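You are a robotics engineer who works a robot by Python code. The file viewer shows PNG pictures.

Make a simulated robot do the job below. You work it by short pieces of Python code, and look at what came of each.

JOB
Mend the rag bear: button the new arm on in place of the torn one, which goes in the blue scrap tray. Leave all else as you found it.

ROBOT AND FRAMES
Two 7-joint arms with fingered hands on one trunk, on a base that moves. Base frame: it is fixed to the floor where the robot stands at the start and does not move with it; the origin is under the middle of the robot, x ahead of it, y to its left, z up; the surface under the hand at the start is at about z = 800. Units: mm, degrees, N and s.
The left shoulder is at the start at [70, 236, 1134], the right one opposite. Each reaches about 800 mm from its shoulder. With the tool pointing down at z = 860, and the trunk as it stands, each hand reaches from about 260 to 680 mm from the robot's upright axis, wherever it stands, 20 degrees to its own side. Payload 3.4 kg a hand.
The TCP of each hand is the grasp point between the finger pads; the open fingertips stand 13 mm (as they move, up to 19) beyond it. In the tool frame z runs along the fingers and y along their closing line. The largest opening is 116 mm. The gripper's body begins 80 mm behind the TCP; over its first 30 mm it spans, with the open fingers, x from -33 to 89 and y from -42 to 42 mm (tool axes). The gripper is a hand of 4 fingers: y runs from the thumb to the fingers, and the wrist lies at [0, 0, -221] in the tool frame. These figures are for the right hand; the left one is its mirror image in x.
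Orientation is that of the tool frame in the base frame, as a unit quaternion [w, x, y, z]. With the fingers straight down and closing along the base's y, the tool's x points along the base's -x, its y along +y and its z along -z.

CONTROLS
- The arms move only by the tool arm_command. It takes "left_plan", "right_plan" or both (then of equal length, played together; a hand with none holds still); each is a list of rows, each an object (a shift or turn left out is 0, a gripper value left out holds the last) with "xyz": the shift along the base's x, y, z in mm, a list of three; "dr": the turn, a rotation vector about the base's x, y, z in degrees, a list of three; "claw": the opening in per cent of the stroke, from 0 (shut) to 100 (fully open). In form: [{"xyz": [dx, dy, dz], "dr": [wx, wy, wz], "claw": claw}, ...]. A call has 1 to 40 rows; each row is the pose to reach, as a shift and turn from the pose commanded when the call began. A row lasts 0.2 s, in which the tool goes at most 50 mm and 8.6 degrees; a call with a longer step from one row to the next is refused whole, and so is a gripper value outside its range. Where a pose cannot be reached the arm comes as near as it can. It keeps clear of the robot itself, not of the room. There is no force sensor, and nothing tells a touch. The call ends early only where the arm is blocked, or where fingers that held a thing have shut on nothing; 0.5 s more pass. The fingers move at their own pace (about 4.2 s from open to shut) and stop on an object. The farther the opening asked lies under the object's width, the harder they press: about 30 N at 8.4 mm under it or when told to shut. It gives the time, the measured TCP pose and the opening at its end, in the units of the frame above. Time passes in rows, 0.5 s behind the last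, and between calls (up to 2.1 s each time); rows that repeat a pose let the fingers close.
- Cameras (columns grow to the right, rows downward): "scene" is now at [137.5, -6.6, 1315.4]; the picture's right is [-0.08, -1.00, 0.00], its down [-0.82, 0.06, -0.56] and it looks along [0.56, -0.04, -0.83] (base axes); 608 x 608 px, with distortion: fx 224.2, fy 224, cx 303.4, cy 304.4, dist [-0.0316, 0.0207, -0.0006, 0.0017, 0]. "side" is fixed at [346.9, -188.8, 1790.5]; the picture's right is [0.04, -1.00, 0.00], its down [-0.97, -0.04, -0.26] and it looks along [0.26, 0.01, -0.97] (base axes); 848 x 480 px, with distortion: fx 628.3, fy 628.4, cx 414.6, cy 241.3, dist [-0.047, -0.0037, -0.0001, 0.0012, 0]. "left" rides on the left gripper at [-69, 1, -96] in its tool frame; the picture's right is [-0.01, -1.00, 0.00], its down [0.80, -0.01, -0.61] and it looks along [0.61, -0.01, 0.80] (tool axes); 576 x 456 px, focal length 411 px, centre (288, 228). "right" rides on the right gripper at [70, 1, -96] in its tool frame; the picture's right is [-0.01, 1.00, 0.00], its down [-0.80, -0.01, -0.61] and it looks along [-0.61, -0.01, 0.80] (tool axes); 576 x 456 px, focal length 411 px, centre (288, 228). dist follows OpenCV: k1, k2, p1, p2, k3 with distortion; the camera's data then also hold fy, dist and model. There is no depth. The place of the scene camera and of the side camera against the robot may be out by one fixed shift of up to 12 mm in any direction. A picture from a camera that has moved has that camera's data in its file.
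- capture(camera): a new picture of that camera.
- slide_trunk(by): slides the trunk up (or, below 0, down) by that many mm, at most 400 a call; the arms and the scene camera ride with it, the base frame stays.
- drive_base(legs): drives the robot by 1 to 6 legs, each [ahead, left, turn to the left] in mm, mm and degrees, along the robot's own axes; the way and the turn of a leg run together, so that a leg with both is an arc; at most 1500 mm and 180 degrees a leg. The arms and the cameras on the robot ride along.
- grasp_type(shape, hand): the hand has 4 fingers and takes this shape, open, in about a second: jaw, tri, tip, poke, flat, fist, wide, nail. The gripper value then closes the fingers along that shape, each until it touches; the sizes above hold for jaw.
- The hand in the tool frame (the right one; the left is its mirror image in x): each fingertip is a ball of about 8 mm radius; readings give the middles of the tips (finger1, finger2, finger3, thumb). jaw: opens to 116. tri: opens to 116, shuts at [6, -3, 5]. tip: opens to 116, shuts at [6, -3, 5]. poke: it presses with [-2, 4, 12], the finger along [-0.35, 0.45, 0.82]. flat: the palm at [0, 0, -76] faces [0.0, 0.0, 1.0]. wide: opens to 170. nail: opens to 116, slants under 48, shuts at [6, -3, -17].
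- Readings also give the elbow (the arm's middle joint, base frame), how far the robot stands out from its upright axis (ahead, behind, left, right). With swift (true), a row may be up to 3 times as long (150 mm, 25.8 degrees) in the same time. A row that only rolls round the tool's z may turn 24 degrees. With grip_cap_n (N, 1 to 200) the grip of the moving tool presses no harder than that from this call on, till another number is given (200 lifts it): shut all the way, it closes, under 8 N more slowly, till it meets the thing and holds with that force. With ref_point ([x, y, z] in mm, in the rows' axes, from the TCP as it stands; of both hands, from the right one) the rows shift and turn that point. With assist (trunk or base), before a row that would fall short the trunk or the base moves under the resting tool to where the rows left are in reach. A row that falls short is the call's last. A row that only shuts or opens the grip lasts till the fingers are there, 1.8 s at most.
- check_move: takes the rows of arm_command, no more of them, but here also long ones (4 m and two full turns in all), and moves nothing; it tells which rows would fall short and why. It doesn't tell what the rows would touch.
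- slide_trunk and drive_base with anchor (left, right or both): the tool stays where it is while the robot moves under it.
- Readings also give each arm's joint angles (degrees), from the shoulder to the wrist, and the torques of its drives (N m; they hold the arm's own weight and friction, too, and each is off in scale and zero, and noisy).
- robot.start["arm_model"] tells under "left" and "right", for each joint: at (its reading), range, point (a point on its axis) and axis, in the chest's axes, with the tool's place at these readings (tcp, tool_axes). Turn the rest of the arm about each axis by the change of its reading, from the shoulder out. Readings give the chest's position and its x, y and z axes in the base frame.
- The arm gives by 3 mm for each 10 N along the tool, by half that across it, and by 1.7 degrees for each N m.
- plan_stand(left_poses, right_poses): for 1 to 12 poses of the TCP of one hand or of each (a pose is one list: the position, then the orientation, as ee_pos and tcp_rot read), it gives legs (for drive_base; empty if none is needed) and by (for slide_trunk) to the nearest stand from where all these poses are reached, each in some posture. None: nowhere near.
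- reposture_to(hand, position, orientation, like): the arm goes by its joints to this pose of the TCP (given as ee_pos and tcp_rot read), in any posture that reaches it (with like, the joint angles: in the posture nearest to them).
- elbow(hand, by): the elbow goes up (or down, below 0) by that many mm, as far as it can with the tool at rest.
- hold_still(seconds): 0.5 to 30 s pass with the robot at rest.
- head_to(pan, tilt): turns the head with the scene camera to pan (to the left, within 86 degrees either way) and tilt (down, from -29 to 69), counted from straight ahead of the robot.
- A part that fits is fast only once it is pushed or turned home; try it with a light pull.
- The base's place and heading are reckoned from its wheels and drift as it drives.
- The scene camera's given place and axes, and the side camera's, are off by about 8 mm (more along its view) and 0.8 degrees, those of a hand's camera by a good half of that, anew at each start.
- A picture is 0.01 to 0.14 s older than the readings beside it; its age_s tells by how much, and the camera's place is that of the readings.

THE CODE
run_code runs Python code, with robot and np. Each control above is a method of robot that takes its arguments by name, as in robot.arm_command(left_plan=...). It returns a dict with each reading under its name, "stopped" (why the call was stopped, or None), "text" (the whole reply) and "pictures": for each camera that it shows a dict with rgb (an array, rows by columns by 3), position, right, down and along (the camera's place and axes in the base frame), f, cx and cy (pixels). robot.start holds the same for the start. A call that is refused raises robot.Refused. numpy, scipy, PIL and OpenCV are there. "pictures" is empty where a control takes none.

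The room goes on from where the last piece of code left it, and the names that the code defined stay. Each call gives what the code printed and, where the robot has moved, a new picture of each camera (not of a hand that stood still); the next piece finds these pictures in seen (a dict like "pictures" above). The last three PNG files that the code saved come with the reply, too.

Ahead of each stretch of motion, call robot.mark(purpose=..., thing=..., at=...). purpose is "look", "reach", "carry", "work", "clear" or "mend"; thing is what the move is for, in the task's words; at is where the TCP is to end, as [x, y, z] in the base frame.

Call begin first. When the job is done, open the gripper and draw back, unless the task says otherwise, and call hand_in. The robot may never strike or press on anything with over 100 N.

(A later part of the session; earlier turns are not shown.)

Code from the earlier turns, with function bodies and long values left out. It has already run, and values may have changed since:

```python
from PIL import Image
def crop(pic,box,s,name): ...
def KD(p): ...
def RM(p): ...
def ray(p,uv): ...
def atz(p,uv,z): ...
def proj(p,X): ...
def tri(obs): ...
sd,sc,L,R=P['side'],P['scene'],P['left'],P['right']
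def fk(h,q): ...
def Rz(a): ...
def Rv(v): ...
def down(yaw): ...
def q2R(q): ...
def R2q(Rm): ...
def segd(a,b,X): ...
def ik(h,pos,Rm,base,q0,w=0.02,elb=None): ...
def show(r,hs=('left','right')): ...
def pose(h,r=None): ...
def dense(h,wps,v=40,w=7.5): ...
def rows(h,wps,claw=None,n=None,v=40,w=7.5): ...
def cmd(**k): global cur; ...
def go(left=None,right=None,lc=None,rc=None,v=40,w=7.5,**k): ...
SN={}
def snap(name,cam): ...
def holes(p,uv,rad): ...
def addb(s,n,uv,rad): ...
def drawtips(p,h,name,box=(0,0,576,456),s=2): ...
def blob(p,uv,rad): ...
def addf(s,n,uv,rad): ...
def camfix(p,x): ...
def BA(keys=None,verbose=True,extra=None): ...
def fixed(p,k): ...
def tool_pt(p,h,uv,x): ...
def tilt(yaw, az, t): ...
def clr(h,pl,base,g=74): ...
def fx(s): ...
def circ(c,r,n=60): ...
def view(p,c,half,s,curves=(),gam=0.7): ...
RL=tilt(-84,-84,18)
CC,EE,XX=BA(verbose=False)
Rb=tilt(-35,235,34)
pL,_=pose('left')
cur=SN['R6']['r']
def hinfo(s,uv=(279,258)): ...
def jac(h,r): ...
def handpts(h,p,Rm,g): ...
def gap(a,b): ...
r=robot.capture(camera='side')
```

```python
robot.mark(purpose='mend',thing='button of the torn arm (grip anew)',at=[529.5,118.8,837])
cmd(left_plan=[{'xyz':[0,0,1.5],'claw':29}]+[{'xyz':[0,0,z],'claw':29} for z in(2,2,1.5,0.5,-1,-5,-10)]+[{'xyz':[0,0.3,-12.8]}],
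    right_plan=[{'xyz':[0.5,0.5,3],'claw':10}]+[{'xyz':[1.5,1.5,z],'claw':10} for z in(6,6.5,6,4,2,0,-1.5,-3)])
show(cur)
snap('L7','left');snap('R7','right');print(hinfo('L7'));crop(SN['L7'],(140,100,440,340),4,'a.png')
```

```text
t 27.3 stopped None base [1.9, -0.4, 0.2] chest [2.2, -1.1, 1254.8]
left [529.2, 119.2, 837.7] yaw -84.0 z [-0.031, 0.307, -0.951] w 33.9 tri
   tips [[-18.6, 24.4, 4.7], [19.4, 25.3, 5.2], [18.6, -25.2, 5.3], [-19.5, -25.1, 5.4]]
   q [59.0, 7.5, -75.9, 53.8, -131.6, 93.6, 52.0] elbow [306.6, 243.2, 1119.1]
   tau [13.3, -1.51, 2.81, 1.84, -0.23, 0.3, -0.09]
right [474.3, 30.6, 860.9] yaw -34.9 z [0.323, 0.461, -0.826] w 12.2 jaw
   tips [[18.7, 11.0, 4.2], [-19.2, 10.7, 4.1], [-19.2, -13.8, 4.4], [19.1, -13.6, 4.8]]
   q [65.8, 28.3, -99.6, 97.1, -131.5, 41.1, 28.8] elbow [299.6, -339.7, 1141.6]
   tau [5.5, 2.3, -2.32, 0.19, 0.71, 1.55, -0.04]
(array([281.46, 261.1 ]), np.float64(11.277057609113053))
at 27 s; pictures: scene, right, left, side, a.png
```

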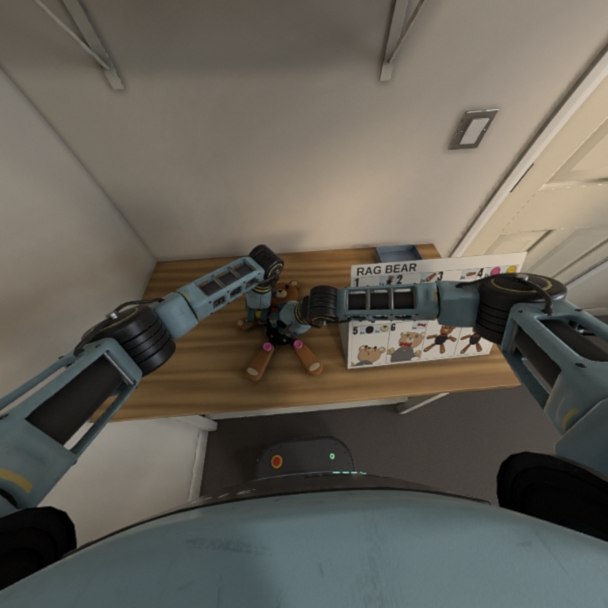

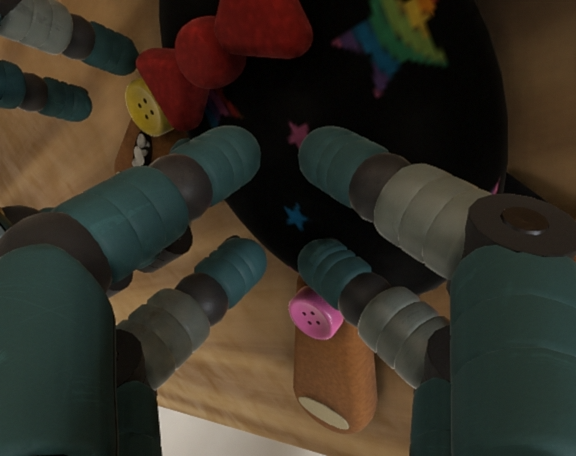

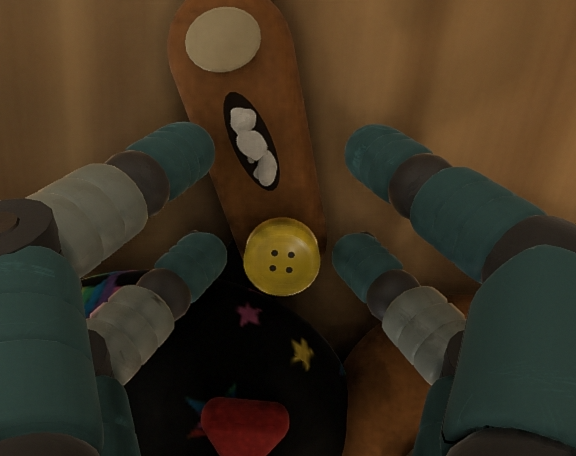

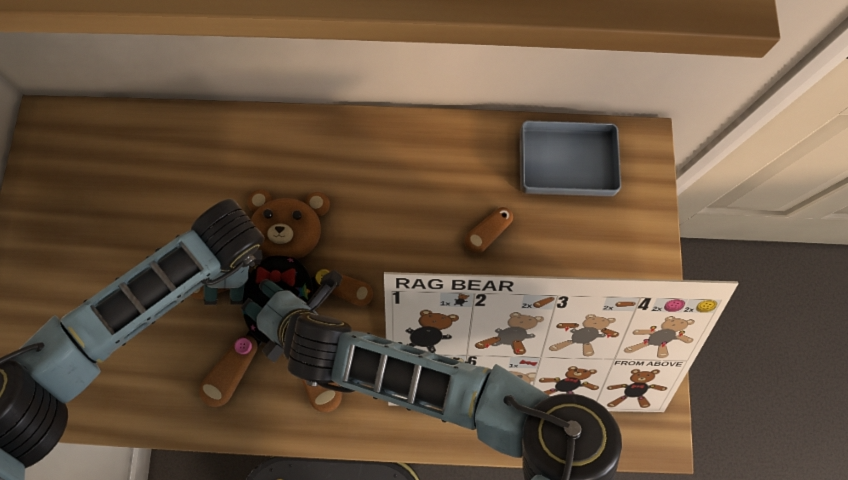

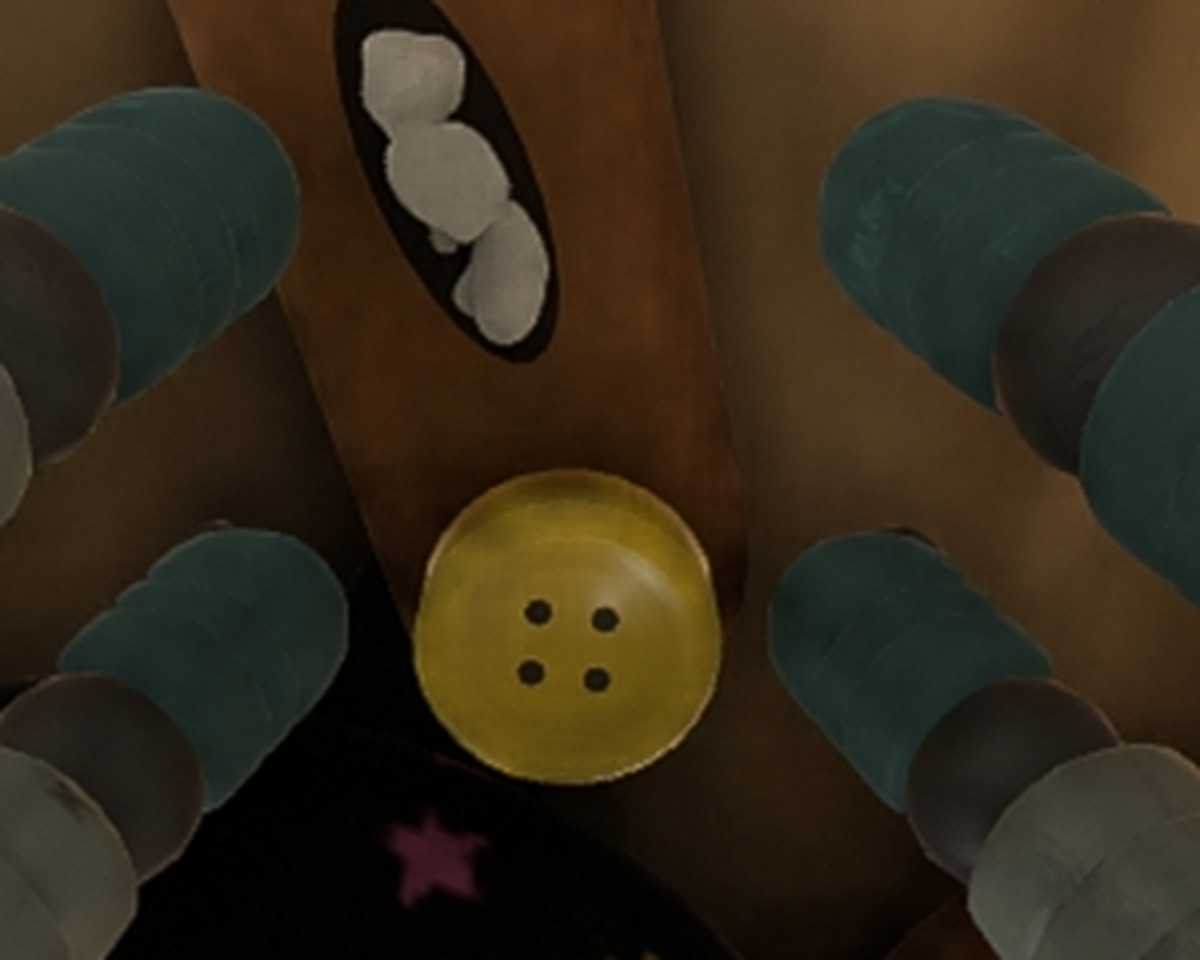

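```python
cmd(left_plan=[{'xyz':[0.7,0,-1.3],'claw':26},{'xyz':[0.7,0,-1.3],'claw':0}],grip_cap_n=200);show(cur,['left'])
snap('L8','left');snap('R8','right');print(hinfo('L8'))
tp=np.array(cur['left_fingertips']);g=tp[1,1]-tp[2,1];print('gap',g)
if 33<g<40:
    pL,_=pose('left')
    robot.mark(purpose='work',thing='button of the torn arm (pull it off)',at=(pL+[0,0,20]).tolist())
    cmd(left_plan=[{'xyz':[0,0,z]} for z in (10,20)]);show(cur)
    snap('L9','left');snap('R9','right');print(hinfo('L9'))
    Image.fromarray(np.vstack([np.hstack([view(SN[s],(280,230),100,3) for s in('L8','L9')]),np.hstack([view(SN[s],(140,105),100,3) for s in('R8','R9')])])).save('b.png')
```

```text
t 29.9 stopped None base [1.8, -0.4, 0.2] chest [1.9, -0.8, 1254.8]
left [529.1, 118.8, 836.4] yaw -84.0 z [-0.034, 0.307, -0.951] w 6.0 tri
   tips [[-18.6, 6.1, 5.3], [18.7, 17.9, 4.9], [18.5, -18.2, 4.6], [-19.2, -7.2, 3.6]]
   q [59.1, 7.2, -75.9, 53.2, -131.6, 93.3, 51.8] elbow [309.7, 241.5, 1120.5]
   tau [12.73, -0.7, 2.85, 1.89, -0.29, 0.25, -0.05]
(array([277.96, 260.77]), np.float64(11.306365986535404))
gap 36.099999999999994
t 31.8 stopped None base [1.8, -0.4, 0.2] chest [2.2, -0.7, 1254.8]
left [530.3, 119.2, 857.0] yaw -84.0 z [-0.034, 0.307, -0.951] w 0.3 tri
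   tips [[-19.8, 4.9, 5.1], [19.0, 5.8, 4.1], [19.3, -4.3, 4.1], [-20.0, -3.9, 3.8]]
   q [60.4, 8.7, -75.2, 56.8, -130.7, 96.2, 52.7] elbow [311.0, 251.4, 1125.6]
   tau [13.03, -1.12, 3.18, 2.05, -0.19, 0.37, -0.05]
right [475.2, 31.7, 863.7] yaw -34.8 z [0.326, 0.468, -0.821] w 12.4 jaw
   tips [[18.8, 14.1, 4.6], [-18.6, 13.8, 4.9], [-19.2, -13.8, 4.4], [19.1, -13.6, 4.8]]
   q [66.0, 28.3, -99.5, 97.2, -131.4, 41.0, 28.7] elbow [300.3, -344.1, 1147.6]
   tau [1.64, 4.14, -6.64, -0.24, 1.2, 2.47, -0.04]
(array([273.84, 259.49]), np.float64(7.641882838605741))
at 32 s; pictures: scene, left, side, b.png
```

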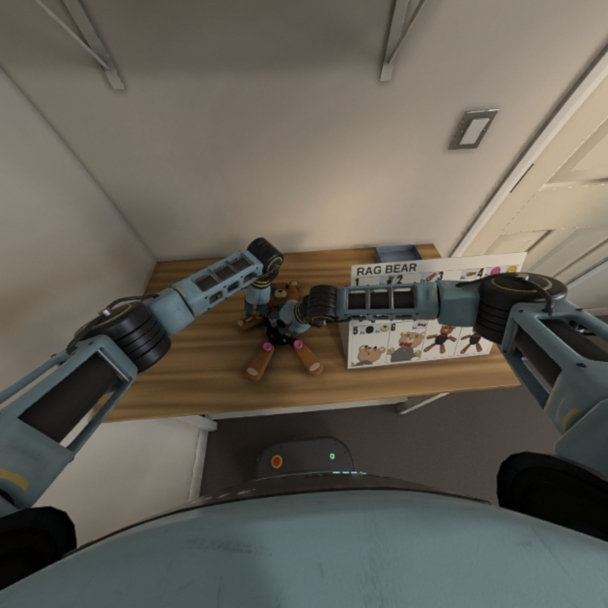

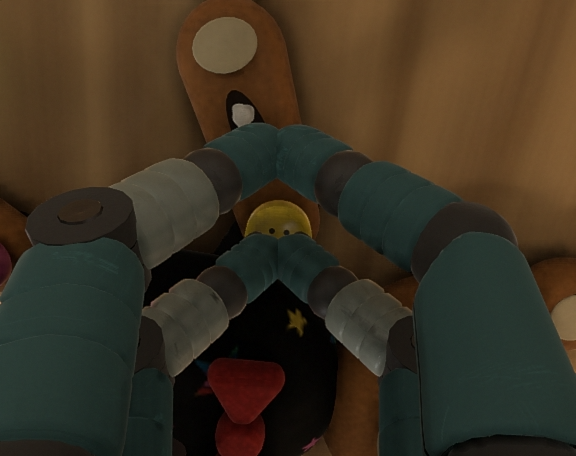

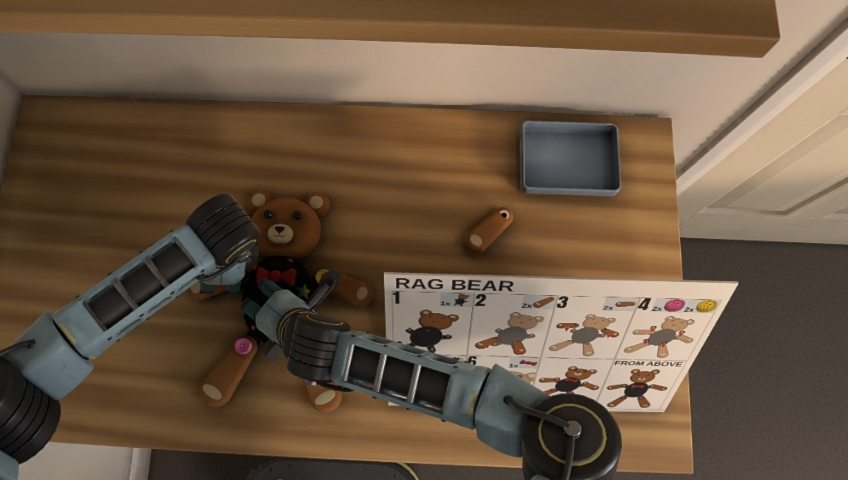

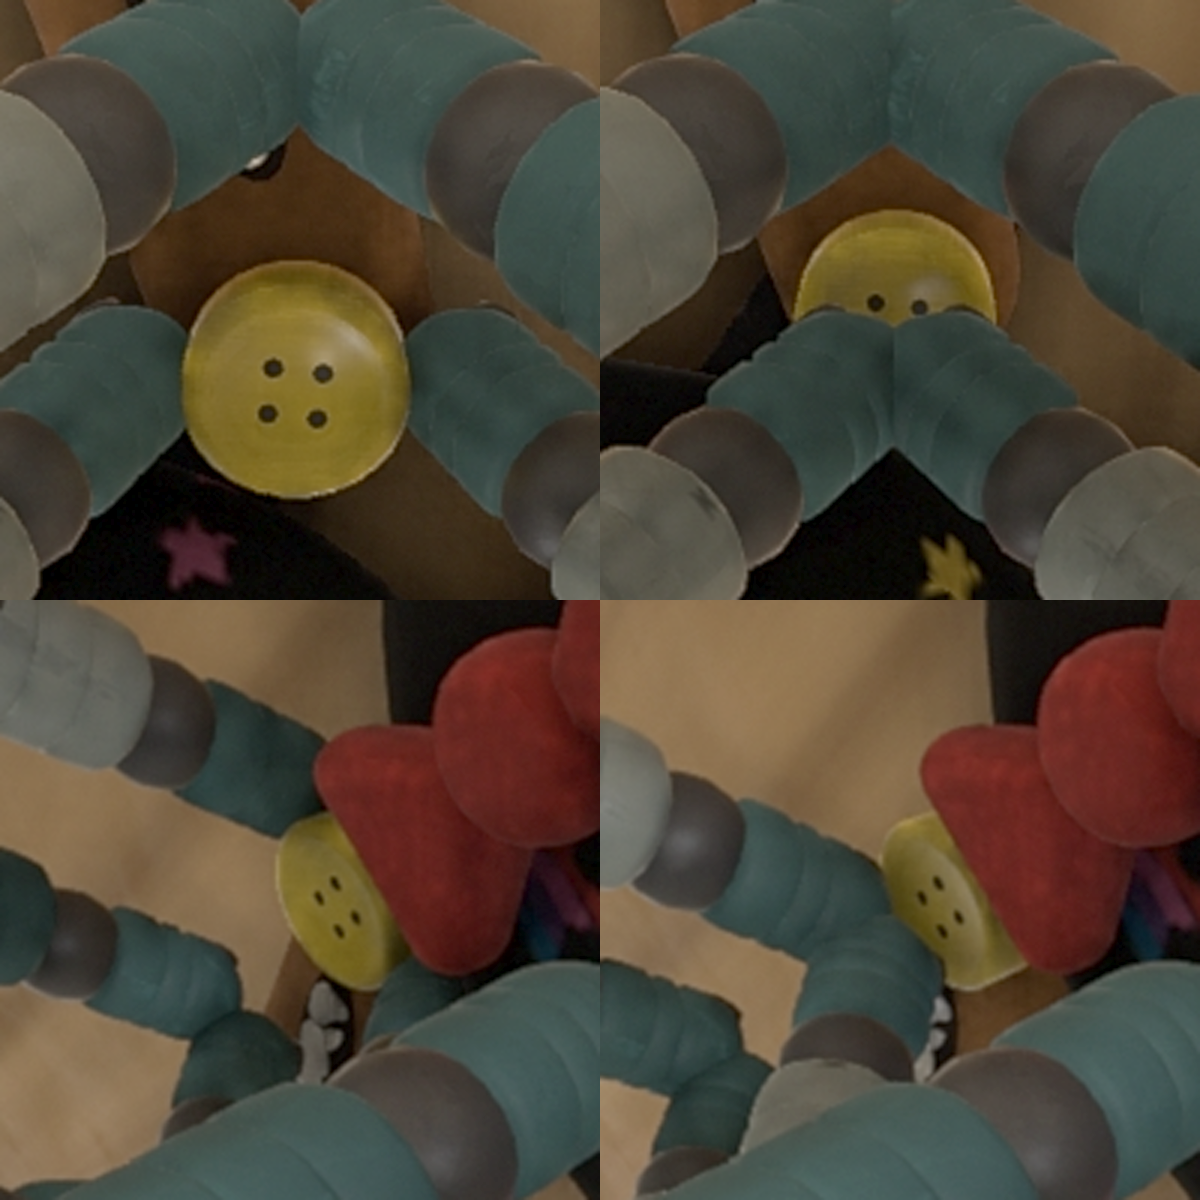

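```python
snap('L10','left');snap('R10','right')
r=robot.check_move(left_plan=[{'xyz':[0,0,0]}]);print(r['text'],r.keys())
Image.fromarray(np.vstack([np.hstack([SN[s]['rgb'] for s in ss]) for ss in(('L4','L8'),('L9','L10'))])).save('a.png')
a=SN['L4']['rgb'].astype(int);b=SN['L8']['rgb'].astype(int);c=SN['L5']['rgb'].astype(int)
Image.fromarray(np.clip(128+3*np.hstack([b-a,c-a]),0,255).astype(np.uint8)).save('b.png')
print(cur['text'])
```

```text
every row is in reach
left fingertips at the last pose, as now bent (base frame): [[523.0, 138.0, 858.0], [526.0, 102.0, 847.0], [536.0, 103.0, 847.0], [532.0, 139.0, 859.0]] dict_keys(['stopped', 'text', 'every row is in reach', 'left fingertips at the last pose, as now bent (base frame)', 'pictures'])
t: 31.8
left_ee_pos: [530.3, 119.2, 857.0]
left_tcp_rot: [-0.104, 0.734, -0.661, -0.117]
left_grip_width: 0.3
left_shape: tri
left_fingertips: [[-19.8, 4.9, 5.1], [19.0, 5.8, 4.1], [19.3, -4.3, 4.1], [-20.0, -3.9, 3.8]]
left_joint angles: [60.4, 8.7, -75.2, 56.8, -130.7, 96.2, 52.7]
left_joint torques: [13.03, -1.12, 3.18, 2.05, -0.19, 0.37, -0.05]
left_elbow: [311.0, 251.4, 1125.6]
right_ee_pos: [475.2, 31.7, 863.7]
right_tcp_rot: [-0.285, 0.911, -0.285, 0.09]
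right_grip_width: 12.4
right_shape: jaw
right_fingertips: [[18.8, 14.1, 4.6], [-18.6, 13.8, 4.9], [-19.2, -13.8, 4.4], [19.1, -13.6, 4.8]]
right_joint angles: [66.0, 28.3, -99.5, 97.2, -131.4, 41.0, 28.7]
right_joint torques: [1.64, 4.14, -6.64, -0.24, 1.2, 2.47, -0.04]
right_elbow: [300.3, -344.1, 1147.6]
left joints allow a turn about the tool's z of: [230.0, -130.0]
trunk travel left (down, up): [-761.0, 179.0]
robot x, y, heading: [1.8, -0.4, 0.2]
stands out: [589.0, 263.0, 324.0, 406.0]
chest position: [2.2, -0.7, 1254.8]
chest axes: [[1.0, 0.0, -0.0014], [0.0, 1.0, -0.0002], [0.0014, 0.0002, 1.0]]
head pan, tilt: [-4.3, 55.7]
at 32 s; pictures: scene, side, a.png, b.png
```

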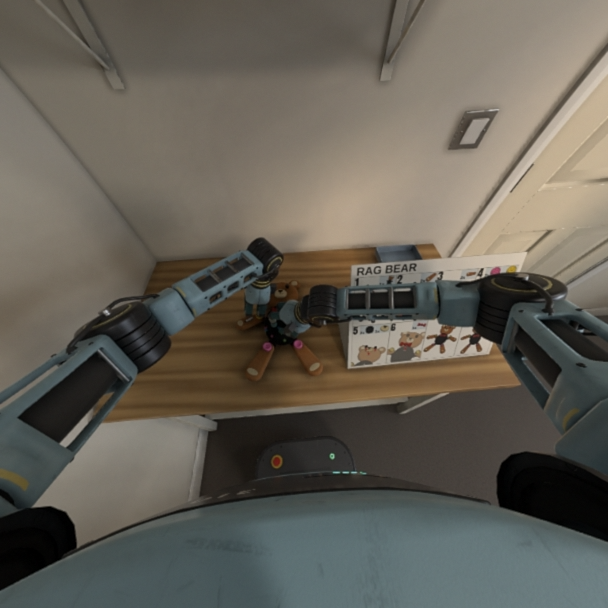

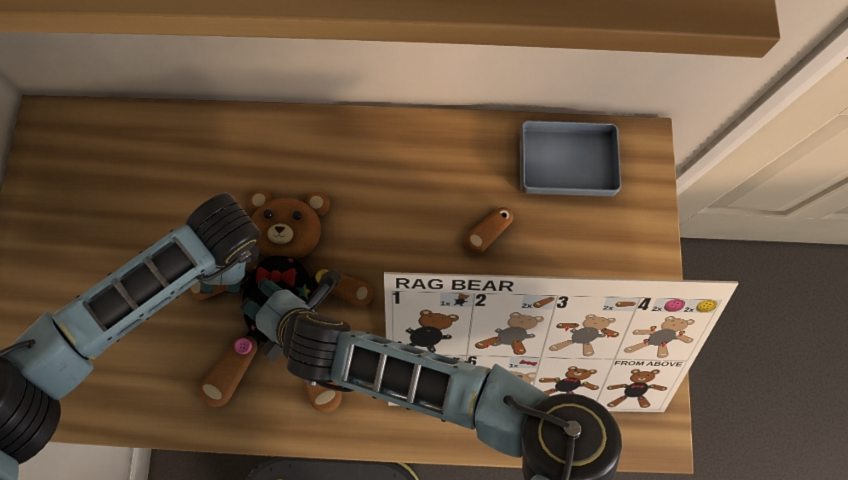

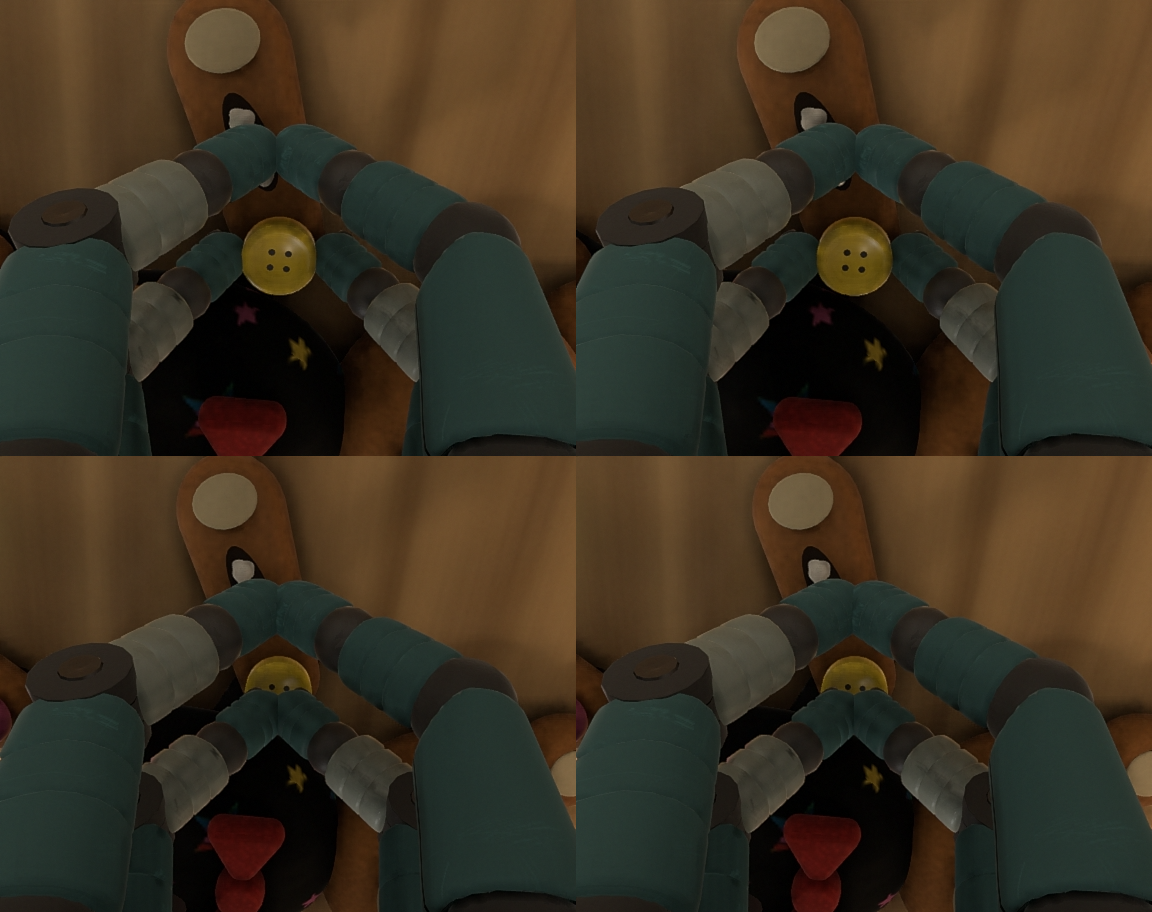

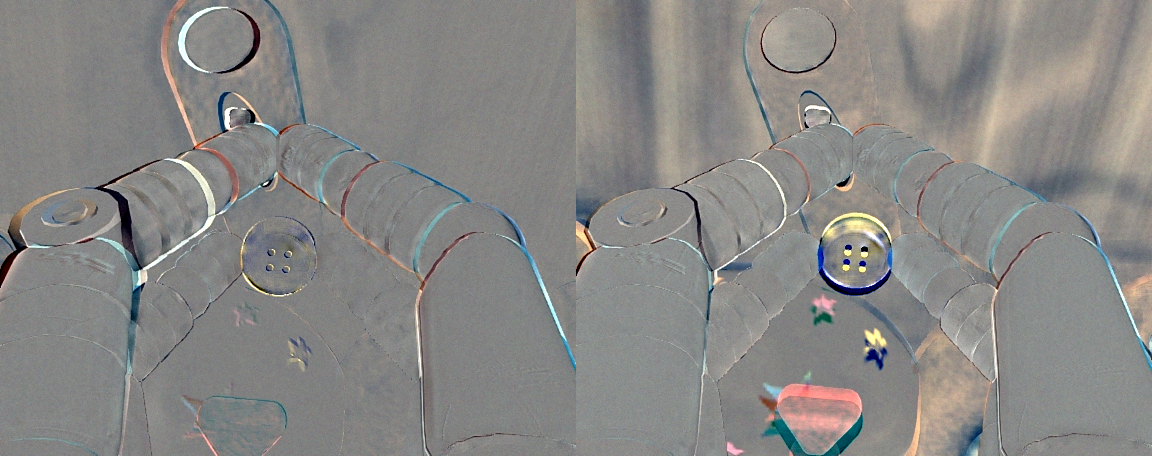

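```python
PIT=np.array([-19,0,5.])
Bc=np.array([532,103,829.0])
pr,Rr=pose('right')
for yaw in (90,100,105):
  for t in (14,16,18):
    Rn=tilt(yaw,yaw+180,t);tg_=Bc-Rn@PIT
    print(yaw,t,tg_,'cam',tg_+Rn@[-69,0,-96],[round(gap(handpts('left',tg_+[0,0,z],Rn,24),handpts('right',pr-[0,0,1],Rr,13.5))) for z in(0,15,30,50)])
RL2=tilt(100,280,16);tg2=Bc-RL2@PIT
wp=[([538,130,880],tilt(-130,280,12)),([542,135,890],tilt(-190,280,10)),(tg2+[2,3,38],tilt(115,280,15)),(tg2+[0,0,18],RL2)]
pl=rows('left',wp);p0,R0=pose('left')
print([round(gap(handpts('left',p0+d['xyz'],Rv(d['dr'])@R0,25),handpts('right',pr,Rr,13.5))) for d in pl])
print(robot.check_move(left_plan=pl)['text'])
```

```text
90 14 [532.   120.23 838.45] cam [532.    30.05 914.9 ] [-7, -4, 3, 14]
90 16 [532.   119.89 839.04] cam [532.    27.1  912.31] [-6, -4, 2, 12]
90 18 [532.   119.52 839.63] cam [532.    24.24 909.61] [-5, -4, 1, 10]
100 14 [529.01 119.96 838.45] cam [544.67  31.16 914.9 ] [6, 8, 9, 8]
100 16 [529.07 119.63 839.04] cam [545.18  28.25 912.31] [7, 9, 8, 7]
100 18 [529.13 119.27 839.63] cam [545.68  25.43 909.61] [6, 9, 7, 6]
105 14 [527.54 119.64 838.45] cam [550.88  32.54 914.9 ] [12, 11, 8, 6]
105 16 [527.63 119.31 839.04] cam [551.65  29.68 912.31] [9, 10, 7, 5]
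105 18 [527.72 118.96 839.63] cam [552.39  26.92 909.61] [6, 9, 7, 5]
[10, 16, 23, 31, 40, 49, 48, 44, 39, 35, 32, 29, 27, 27, 28, 27, 24, 23, 20, 17, 14, 13, 10, 9, 9]
every row is in reach
left fingertips at the last pose, as now bent (base frame): [[537.0, 104.0, 847.0], [532.0, 140.0, 858.0], [522.0, 138.0, 858.0], [528.0, 102.0, 848.0]]
at 32 s; pictures: scene, side
```

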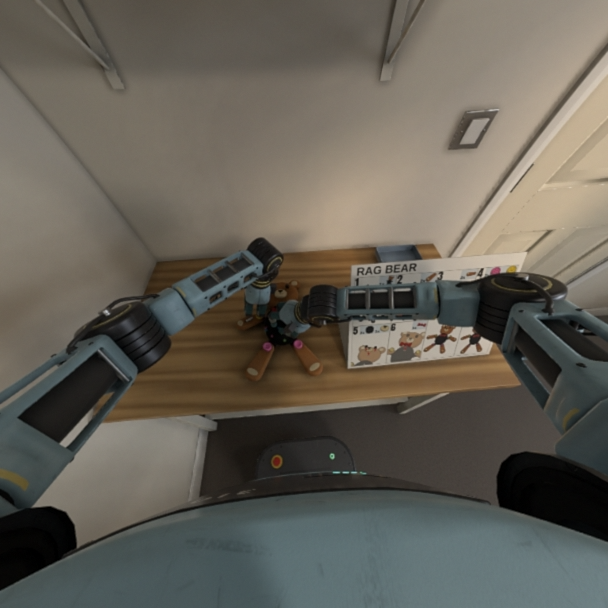

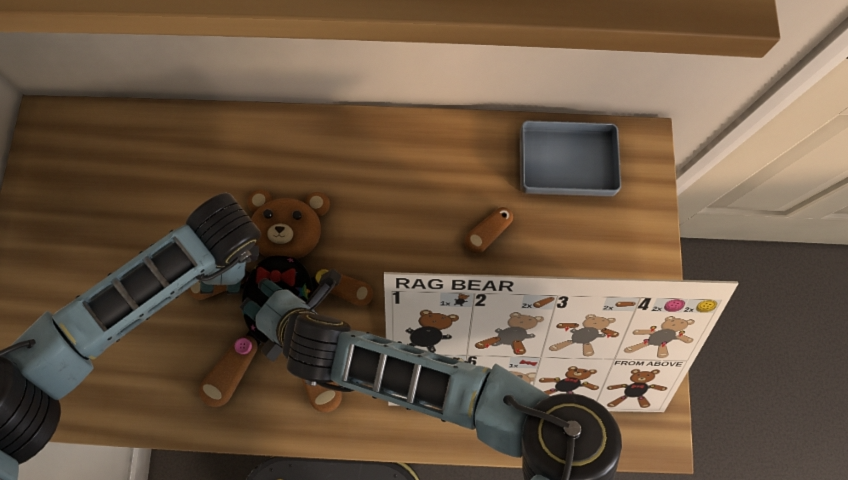

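```python
RL2=tilt(102,282,15);tg2=Bc-RL2@PIT
wp=[([538,130,878],tilt(-130,280,12)),([542,135,885],tilt(-190,280,10)),(tg2+[3,3,36],tilt(117,282,14)),(tg2+[0,0,20],RL2)]
pl=rows('left',wp,claw=29,w=8);n=len(pl)
robot.mark(purpose='mend',thing='button of the torn arm (grip anew with the thumb)',at=tg2.tolist())
cmd(left_plan=pl,right_plan=[{'xyz':[0,0,min(3,0.5*(i+1))]} for i in range(n)]);show(cur)
snap('L11','left');snap('R11','right');drawtips(fx('L11'),'left','a.png');print(proj(fx('L11'),XX['yL']))
```

```text
t 37.0 stopped None base [1.8, -0.4, 0.2] chest [3.7, 0.2, 1253.4]
left [529.8, 118.8, 859.4] yaw 101.7 z [-0.05, 0.253, -0.966] w 35.2 tri
   tips [[-19.7, 25.2, 5.2], [19.0, 24.8, 4.5], [19.2, -25.4, 5.7], [-19.0, -25.5, 4.2]]
   q [69.6, 11.9, -91.2, 58.7, -112.0, 88.2, -118.2] elbow [323.6, 264.7, 1158.0]
   tau [12.88, -0.34, 3.82, 0.88, -0.12, 0.25, -0.04]
right [474.9, 30.2, 864.5] yaw -34.9 z [0.328, 0.465, -0.822] w 12.1 jaw
   tips [[18.8, 14.1, 4.6], [-18.6, 13.8, 4.9], [-19.2, -13.8, 4.4], [19.1, -13.6, 4.8]]
   q [67.0, 28.3, -100.5, 97.6, -131.3, 40.9, 29.7] elbow [302.9, -340.4, 1149.0]
   tau [5.45, 3.59, -2.24, 0.08, 0.71, 1.72, -0.06]
[285.13 109.73]
at 37 s; pictures: scene, left, side, a.png
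```

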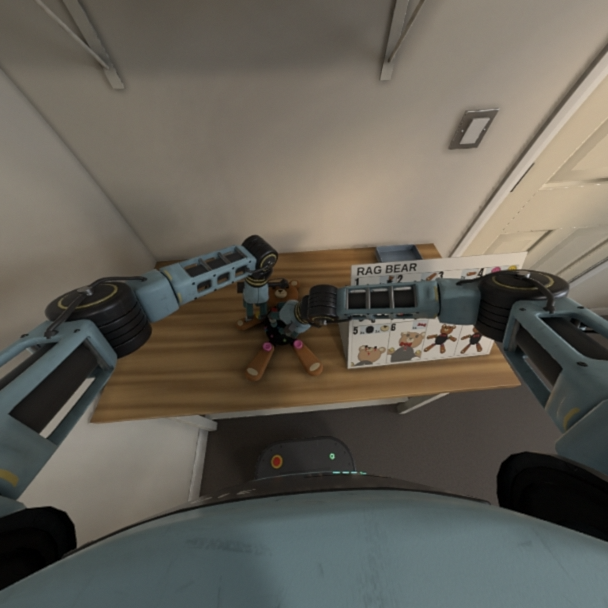

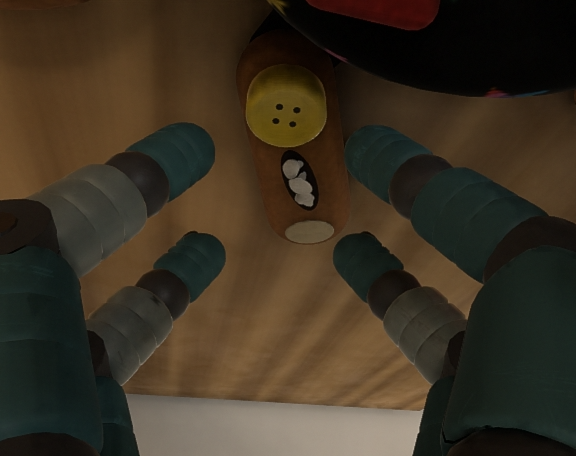

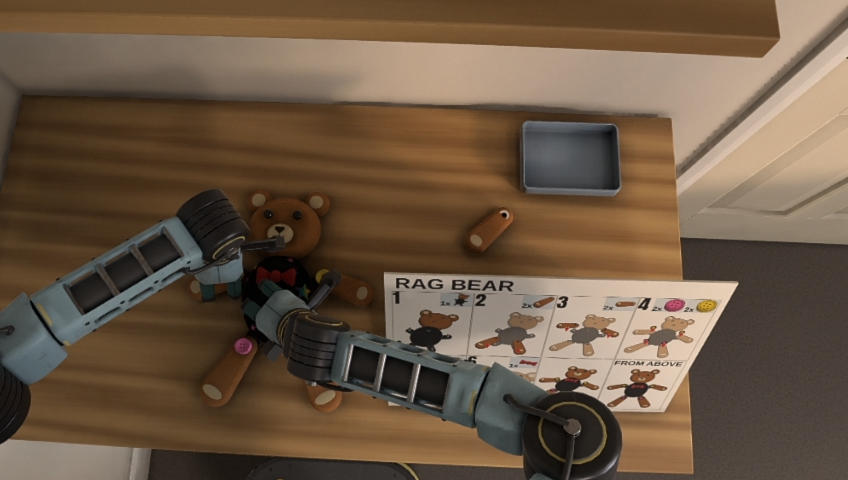

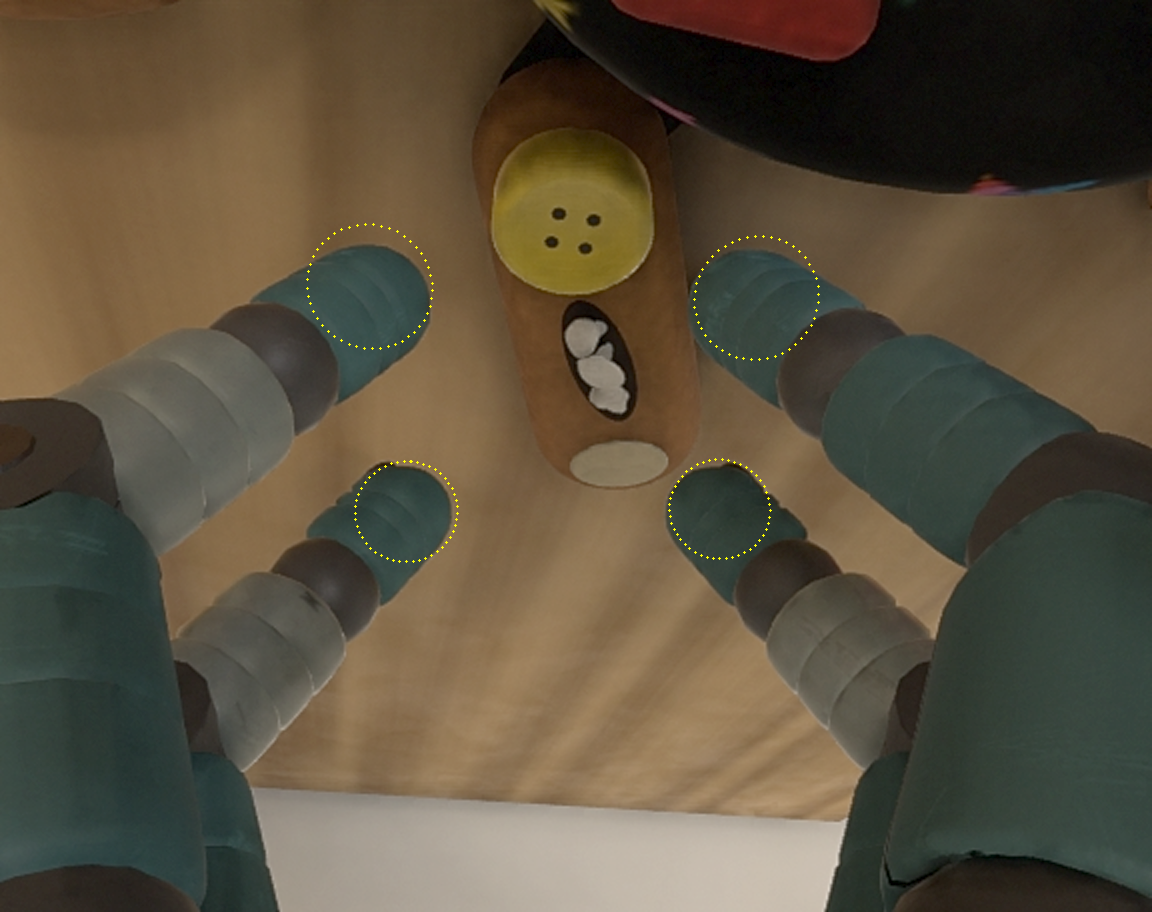

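```python
addb('L7','yL2',(281,261),16);addb('L8','yL2',(278,261),16);addb('L11','yL2',(286,115),17);addb('R7','yL2',(146,108),11)
addf('L11','pawL2',(309,231.5),27);addf('L10','pawL2',(224,45),38);addf('L8','pawL2',(215,40),42)
addf('L7','sY2',(302,353),20);addf('L8','sY2',(299,353),20);addf('L10','sY2',(296,321),18)
CC,EE,XX=BA()
```

```text
L7 yL2 [281.46 261.1 ] [[-7.4, -8.5], [-9.2, 6.6], [9.3, -6.6], [7.2, 8.4]]
L8 yL2 [277.95 260.77] [[-7.4, -8.5], [7.3, 8.4], [-9.2, 6.7], [9.3, -6.7]]
L11 yL2 [285.74 115.12] [[10.6, -5.4], [-6.7, -8.6], [-10.3, 5.5], [6.5, 8.6]]
R7 yL2 [145.4  108.54] [[6.2, 3.5], [-0.6, -8.0], [-6.2, -3.4], [0.6, 7.9]]
C0 {'sB': 0.1, 'g1': 0.0, 'sP': 0.1, 'sD': 0.1, 'g2': 0.1, 'earL': 0.1, 'earR': 0.1, 'pawR': 0.2, 'pawL': 0.1, 'footL': 0.2, 'footR': 0.1}
D0 {'sB': 0.1, 'g1': 0.1, 'sP': 0.1, 'sC': 0.1, 'sD': 0.1, 'g2': 0.1, 'earL': 0.0, 'earR': 0.1, 'pawR': 0.2, 'pawL': 0.2, 'footL': 0.1, 'footR': 0.0, 'pawN': 0.1, 'yL': 0.1, 'yR': 0.0, 'pL': 0.3, 'pR': 0.1}
L0 {'pL': 0.1, 'pR': 0.2, 'sD': 0.0, 'g1': 0.1, 'g2': 0.0, 'footL': 0.2}
L1 {'yL': 0.0, 'yR': 0.1, 'pL': 0.0, 'pR': 0.3, 'sA': 0.2, 'sY': 0.0, 'sB': 0.1, 'g1': 0.1, 'sP': 0.1, 'sC': 0.0, 'earL': 0.0, 'pawR': 0.1, 'pawN': 0.0}
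L10 {'pawL2': 0.1, 'sY2': 0.0}
L11 {'yL2': 0.0, 'pawL2': 0.0}
L2 {'yL': 0.1, 'yR': 0.0, 'sA': 0.0, 'sY': 0.1, 'sP': 0.1, 'pawR': 0.1}
L3 {'yL': 0.2, 'sA': 0.1, 'sY': 0.1, 'pawL': 0.0}
L7 {'yL2': 0.1, 'sY2': 0.1}
L8 {'yL2': 0.1, 'pawL2': 0.1, 'sY2': 0.0}
R0 {'pR': 0.1, 'yR': 0.1, 'pawR': 0.1, 'earR': 0.1}
R2 {'yL': 0.1, 'sP': 0.0, 'footL': 0.1}
R3 {'yL': 0.1}
R7 {'yL2': 0.1}
L [ 2.25 -1.2   0.64  0.52 -0.2  -0.11] +- [0.4  0.86 0.99 0.17 0.14 0.12]
R [ 0.24 -2.27  3.63  0.05 -0.09 -0.36] +- [1.07 0.99 1.19 0.18 0.18 0.18]
D [-2.13  2.03 -1.83  0.28  0.01 -0.17] +- [4.79 4.75 3.03 0.27 0.28 0.15]
C [ 1.12 -5.19  5.13 -0.09 -0.07 -0.87] +- [3.29 3.11 2.43 0.29 0.32 0.26]
earL [656.6   80.22 824.36] +- [0.69 0.62 1.5 ]
earR [655.55 -15.1  824.52] +- [1.13 0.75 2.02]
footL [349.51 119.47 826.9 ] +- [0.54 0.51 1.34]
footR [348.41 -51.81 828.63] +- [0.76 0.82 2.87]
g1 [450.96  34.61 844.41] +- [0.37 0.47 1.27]
g2 [431.26  26.93 837.12] +- [0.42 0.51 1.37]
pL [419.72  78.79 831.77] +- [0.44 0.45 1.31]
pR [419.19 -10.88 832.17] +- [0.42 0.55 1.28]
pawL [510.07 164.25 826.3 ] +- [0.34 0.48 1.71]
pawL2 [508.11 164.67 827.3 ] +- [0.29 0.55 1.37]
pawN [ 599.89 -273.76  826.67] +- [1.09 1.24 1.87]
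pawR [508.33 -97.8  826.66] +- [0.57 0.6  1.37]
sA [523.2   82.44 830.73] +- [0.28 0.94 1.89]
sB [471.28  43.51 844.44] +- [0.37 0.5  1.28]
sC [555.13  15.64 837.2 ] +- [0.41 0.63 1.37]
sD [447.55  63.69 839.37] +- [0.36 0.44 1.41]
sP [494.24  25.52 844.32] +- [0.33 0.45 1.2 ]
sY [542.52  70.87 832.54] +- [0.29 0.92 1.63]
sY2 [541.57  73.7  836.82] +- [0.48 2.52 3.71]
yL [532.1  103.37 831.99] +- [0.25 0.35 1.16]
yL2 [531.52 103.72 832.78] +- [0.21 0.41 1.29]
yR [531.06 -36.49 831.91] +- [0.45 0.57 1.3 ]
at 37 s; pictures: none, as the robot has not moved
```

```python
Bc=np.array([531.5,103.7,828.8]);tg2=Bc-RL2@PIT
go(left=[(tg2,RL2)],v=12);show(cur)
snap('L12','left');snap('R12','right');drawtips(fx('L12'),'left','a.png',(140,50,440,290),4);drawtips(fx('R12'),'left','b.png',(0,0,260,200),4)
```

```text
t 38.1 stopped None base [1.8, -0.4, 0.2] chest [3.8, 0.2, 1253.4]
left [526.3, 121.5, 836.7] yaw 102.0 z [-0.063, 0.253, -0.965] w 35.2 tri
   tips [[-19.7, 25.2, 5.2], [19.0, 24.8, 4.5], [19.2, -25.4, 5.7], [-19.0, -25.5, 4.2]]
   q [67.7, 10.6, -92.0, 55.3, -112.4, 86.0, -119.0] elbow [322.9, 259.0, 1149.0]
   tau [12.74, -1.18, 3.56, 0.48, -0.01, 0.36, -0.08]
right [474.8, 30.1, 864.2] yaw -34.9 z [0.323, 0.461, -0.826] w 12.2 jaw
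   tips [[18.8, 14.1, 4.6], [-18.6, 13.8, 4.9], [-19.2, -13.8, 4.4], [19.1, -13.6, 4.8]]
   q [67.0, 28.3, -100.5, 97.6, -131.2, 40.9, 29.7] elbow [302.9, -340.4, 1149.0]
   tau [5.95, 2.65, -1.93, -0.03, 0.57, 1.68, -0.04]
at 38 s; pictures: scene, left, side, a.png, b.png
```

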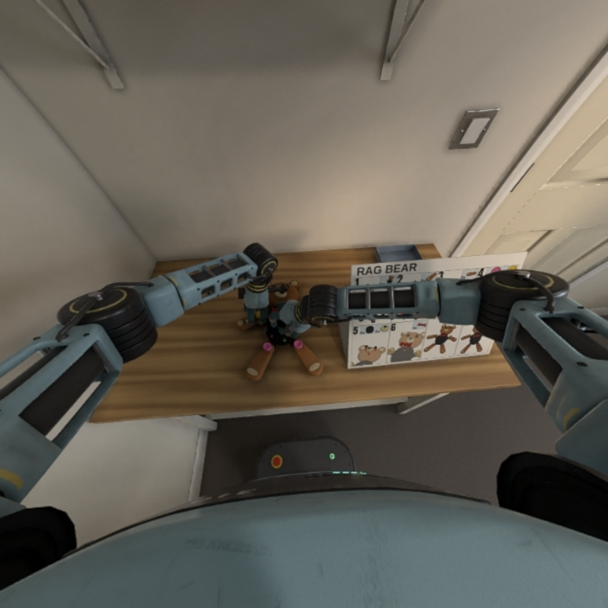

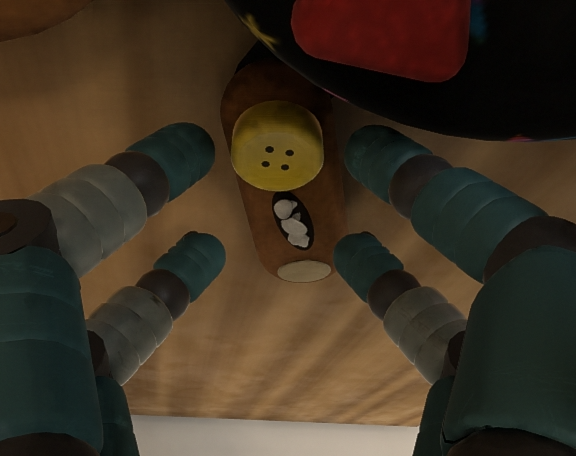

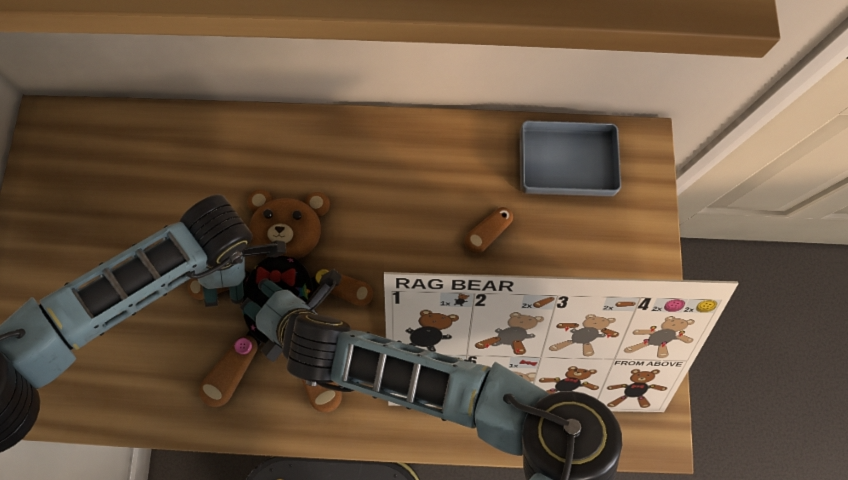

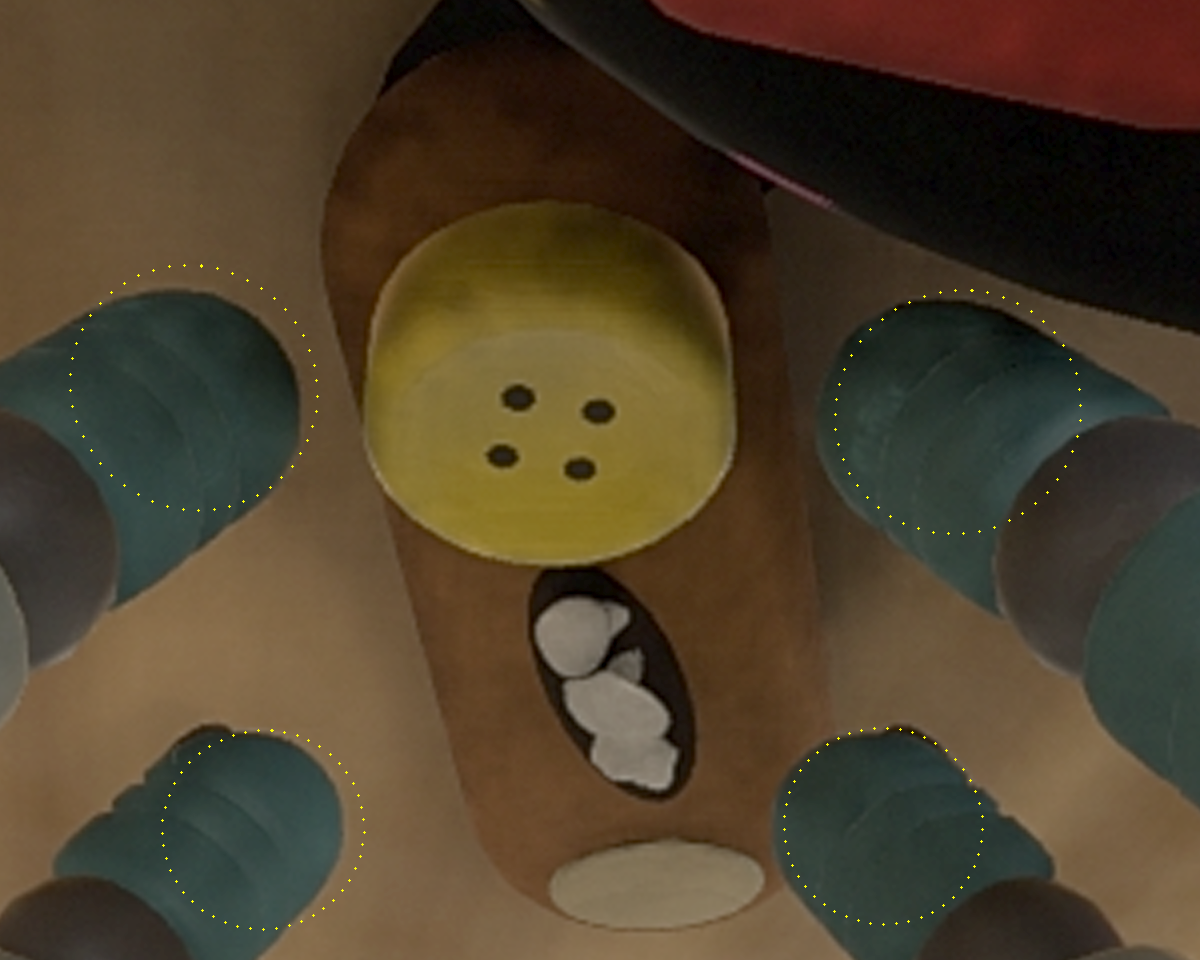

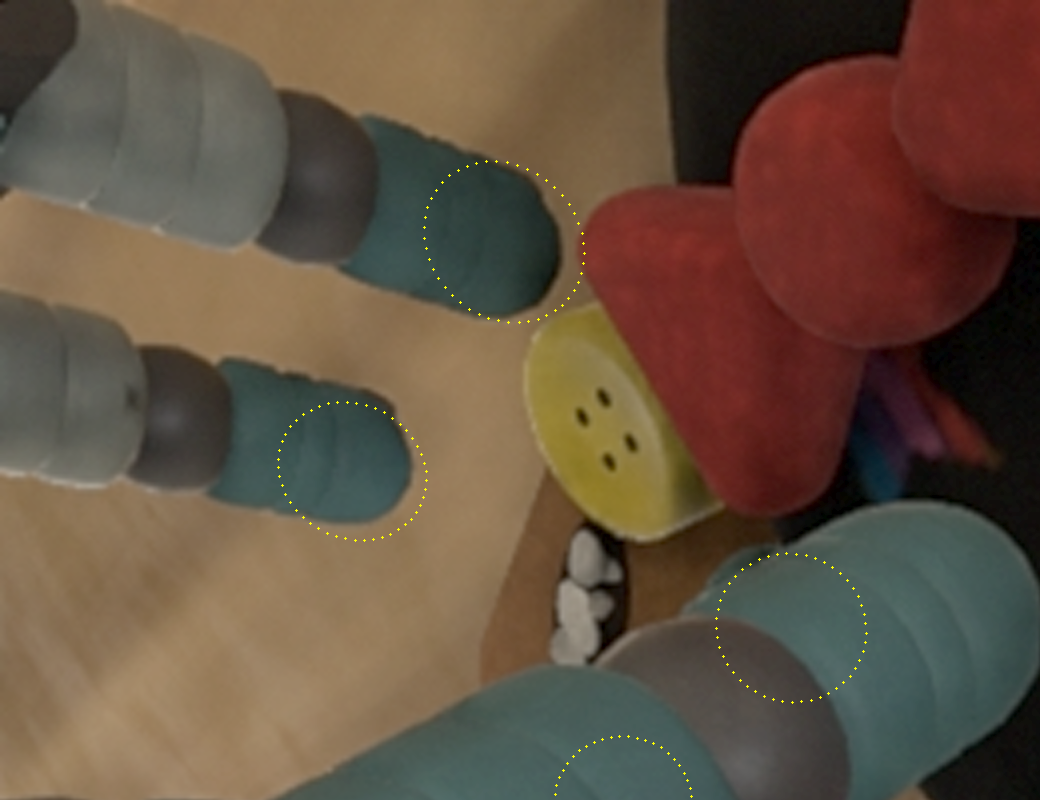

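```python
cmd(left_plan=[{'xyz':[0.9,-1.9,0],'claw':26},{'xyz':[0.9,-1.9,0],'claw':0}]);show(cur)
snap('L13','left');snap('R13','right');print(hinfo('L12',(277,158)),hinfo('L13',(279,163)));crop(SN['L13'],(140,50,440,290),4,'a.png')
```

```text
t 40.8 stopped None base [1.8, -0.4, 0.2] chest [3.7, 0.2, 1253.4]
left [527.3, 117.2, 837.4] yaw 102.2 z [-0.064, 0.253, -0.965] w 12.4 tri
   tips [[-18.5, 17.2, 4.4], [19.1, 5.7, 4.0], [18.9, -4.5, 5.5], [-19.0, -14.8, 2.8]]
   q [67.7, 9.9, -92.0, 54.4, -112.4, 86.0, -119.1] elbow [320.7, 251.9, 1147.6]
   tau [13.08, -1.17, 3.65, 0.4, -0.08, 0.27, -0.11]
right [474.8, 30.1, 864.3] yaw -34.9 z [0.323, 0.461, -0.826] w 12.2 jaw
   tips [[18.8, 14.1, 4.6], [-18.6, 13.8, 4.9], [-19.2, -13.8, 4.4], [19.1, -13.6, 4.8]]
   q [67.0, 28.3, -100.5, 97.5, -131.1, 40.8, 29.6] elbow [302.9, -340.4, 1149.0]
   tau [5.77, 2.7, -2.29, 0.22, 0.75, 1.71, -0.07]
(array([277.01, 157.97]), np.float64(12.522271218248743)) (array([277.57, 159.46]), np.float64(10.826909969678095))
at 41 s; pictures: scene, left, side, a.png
```

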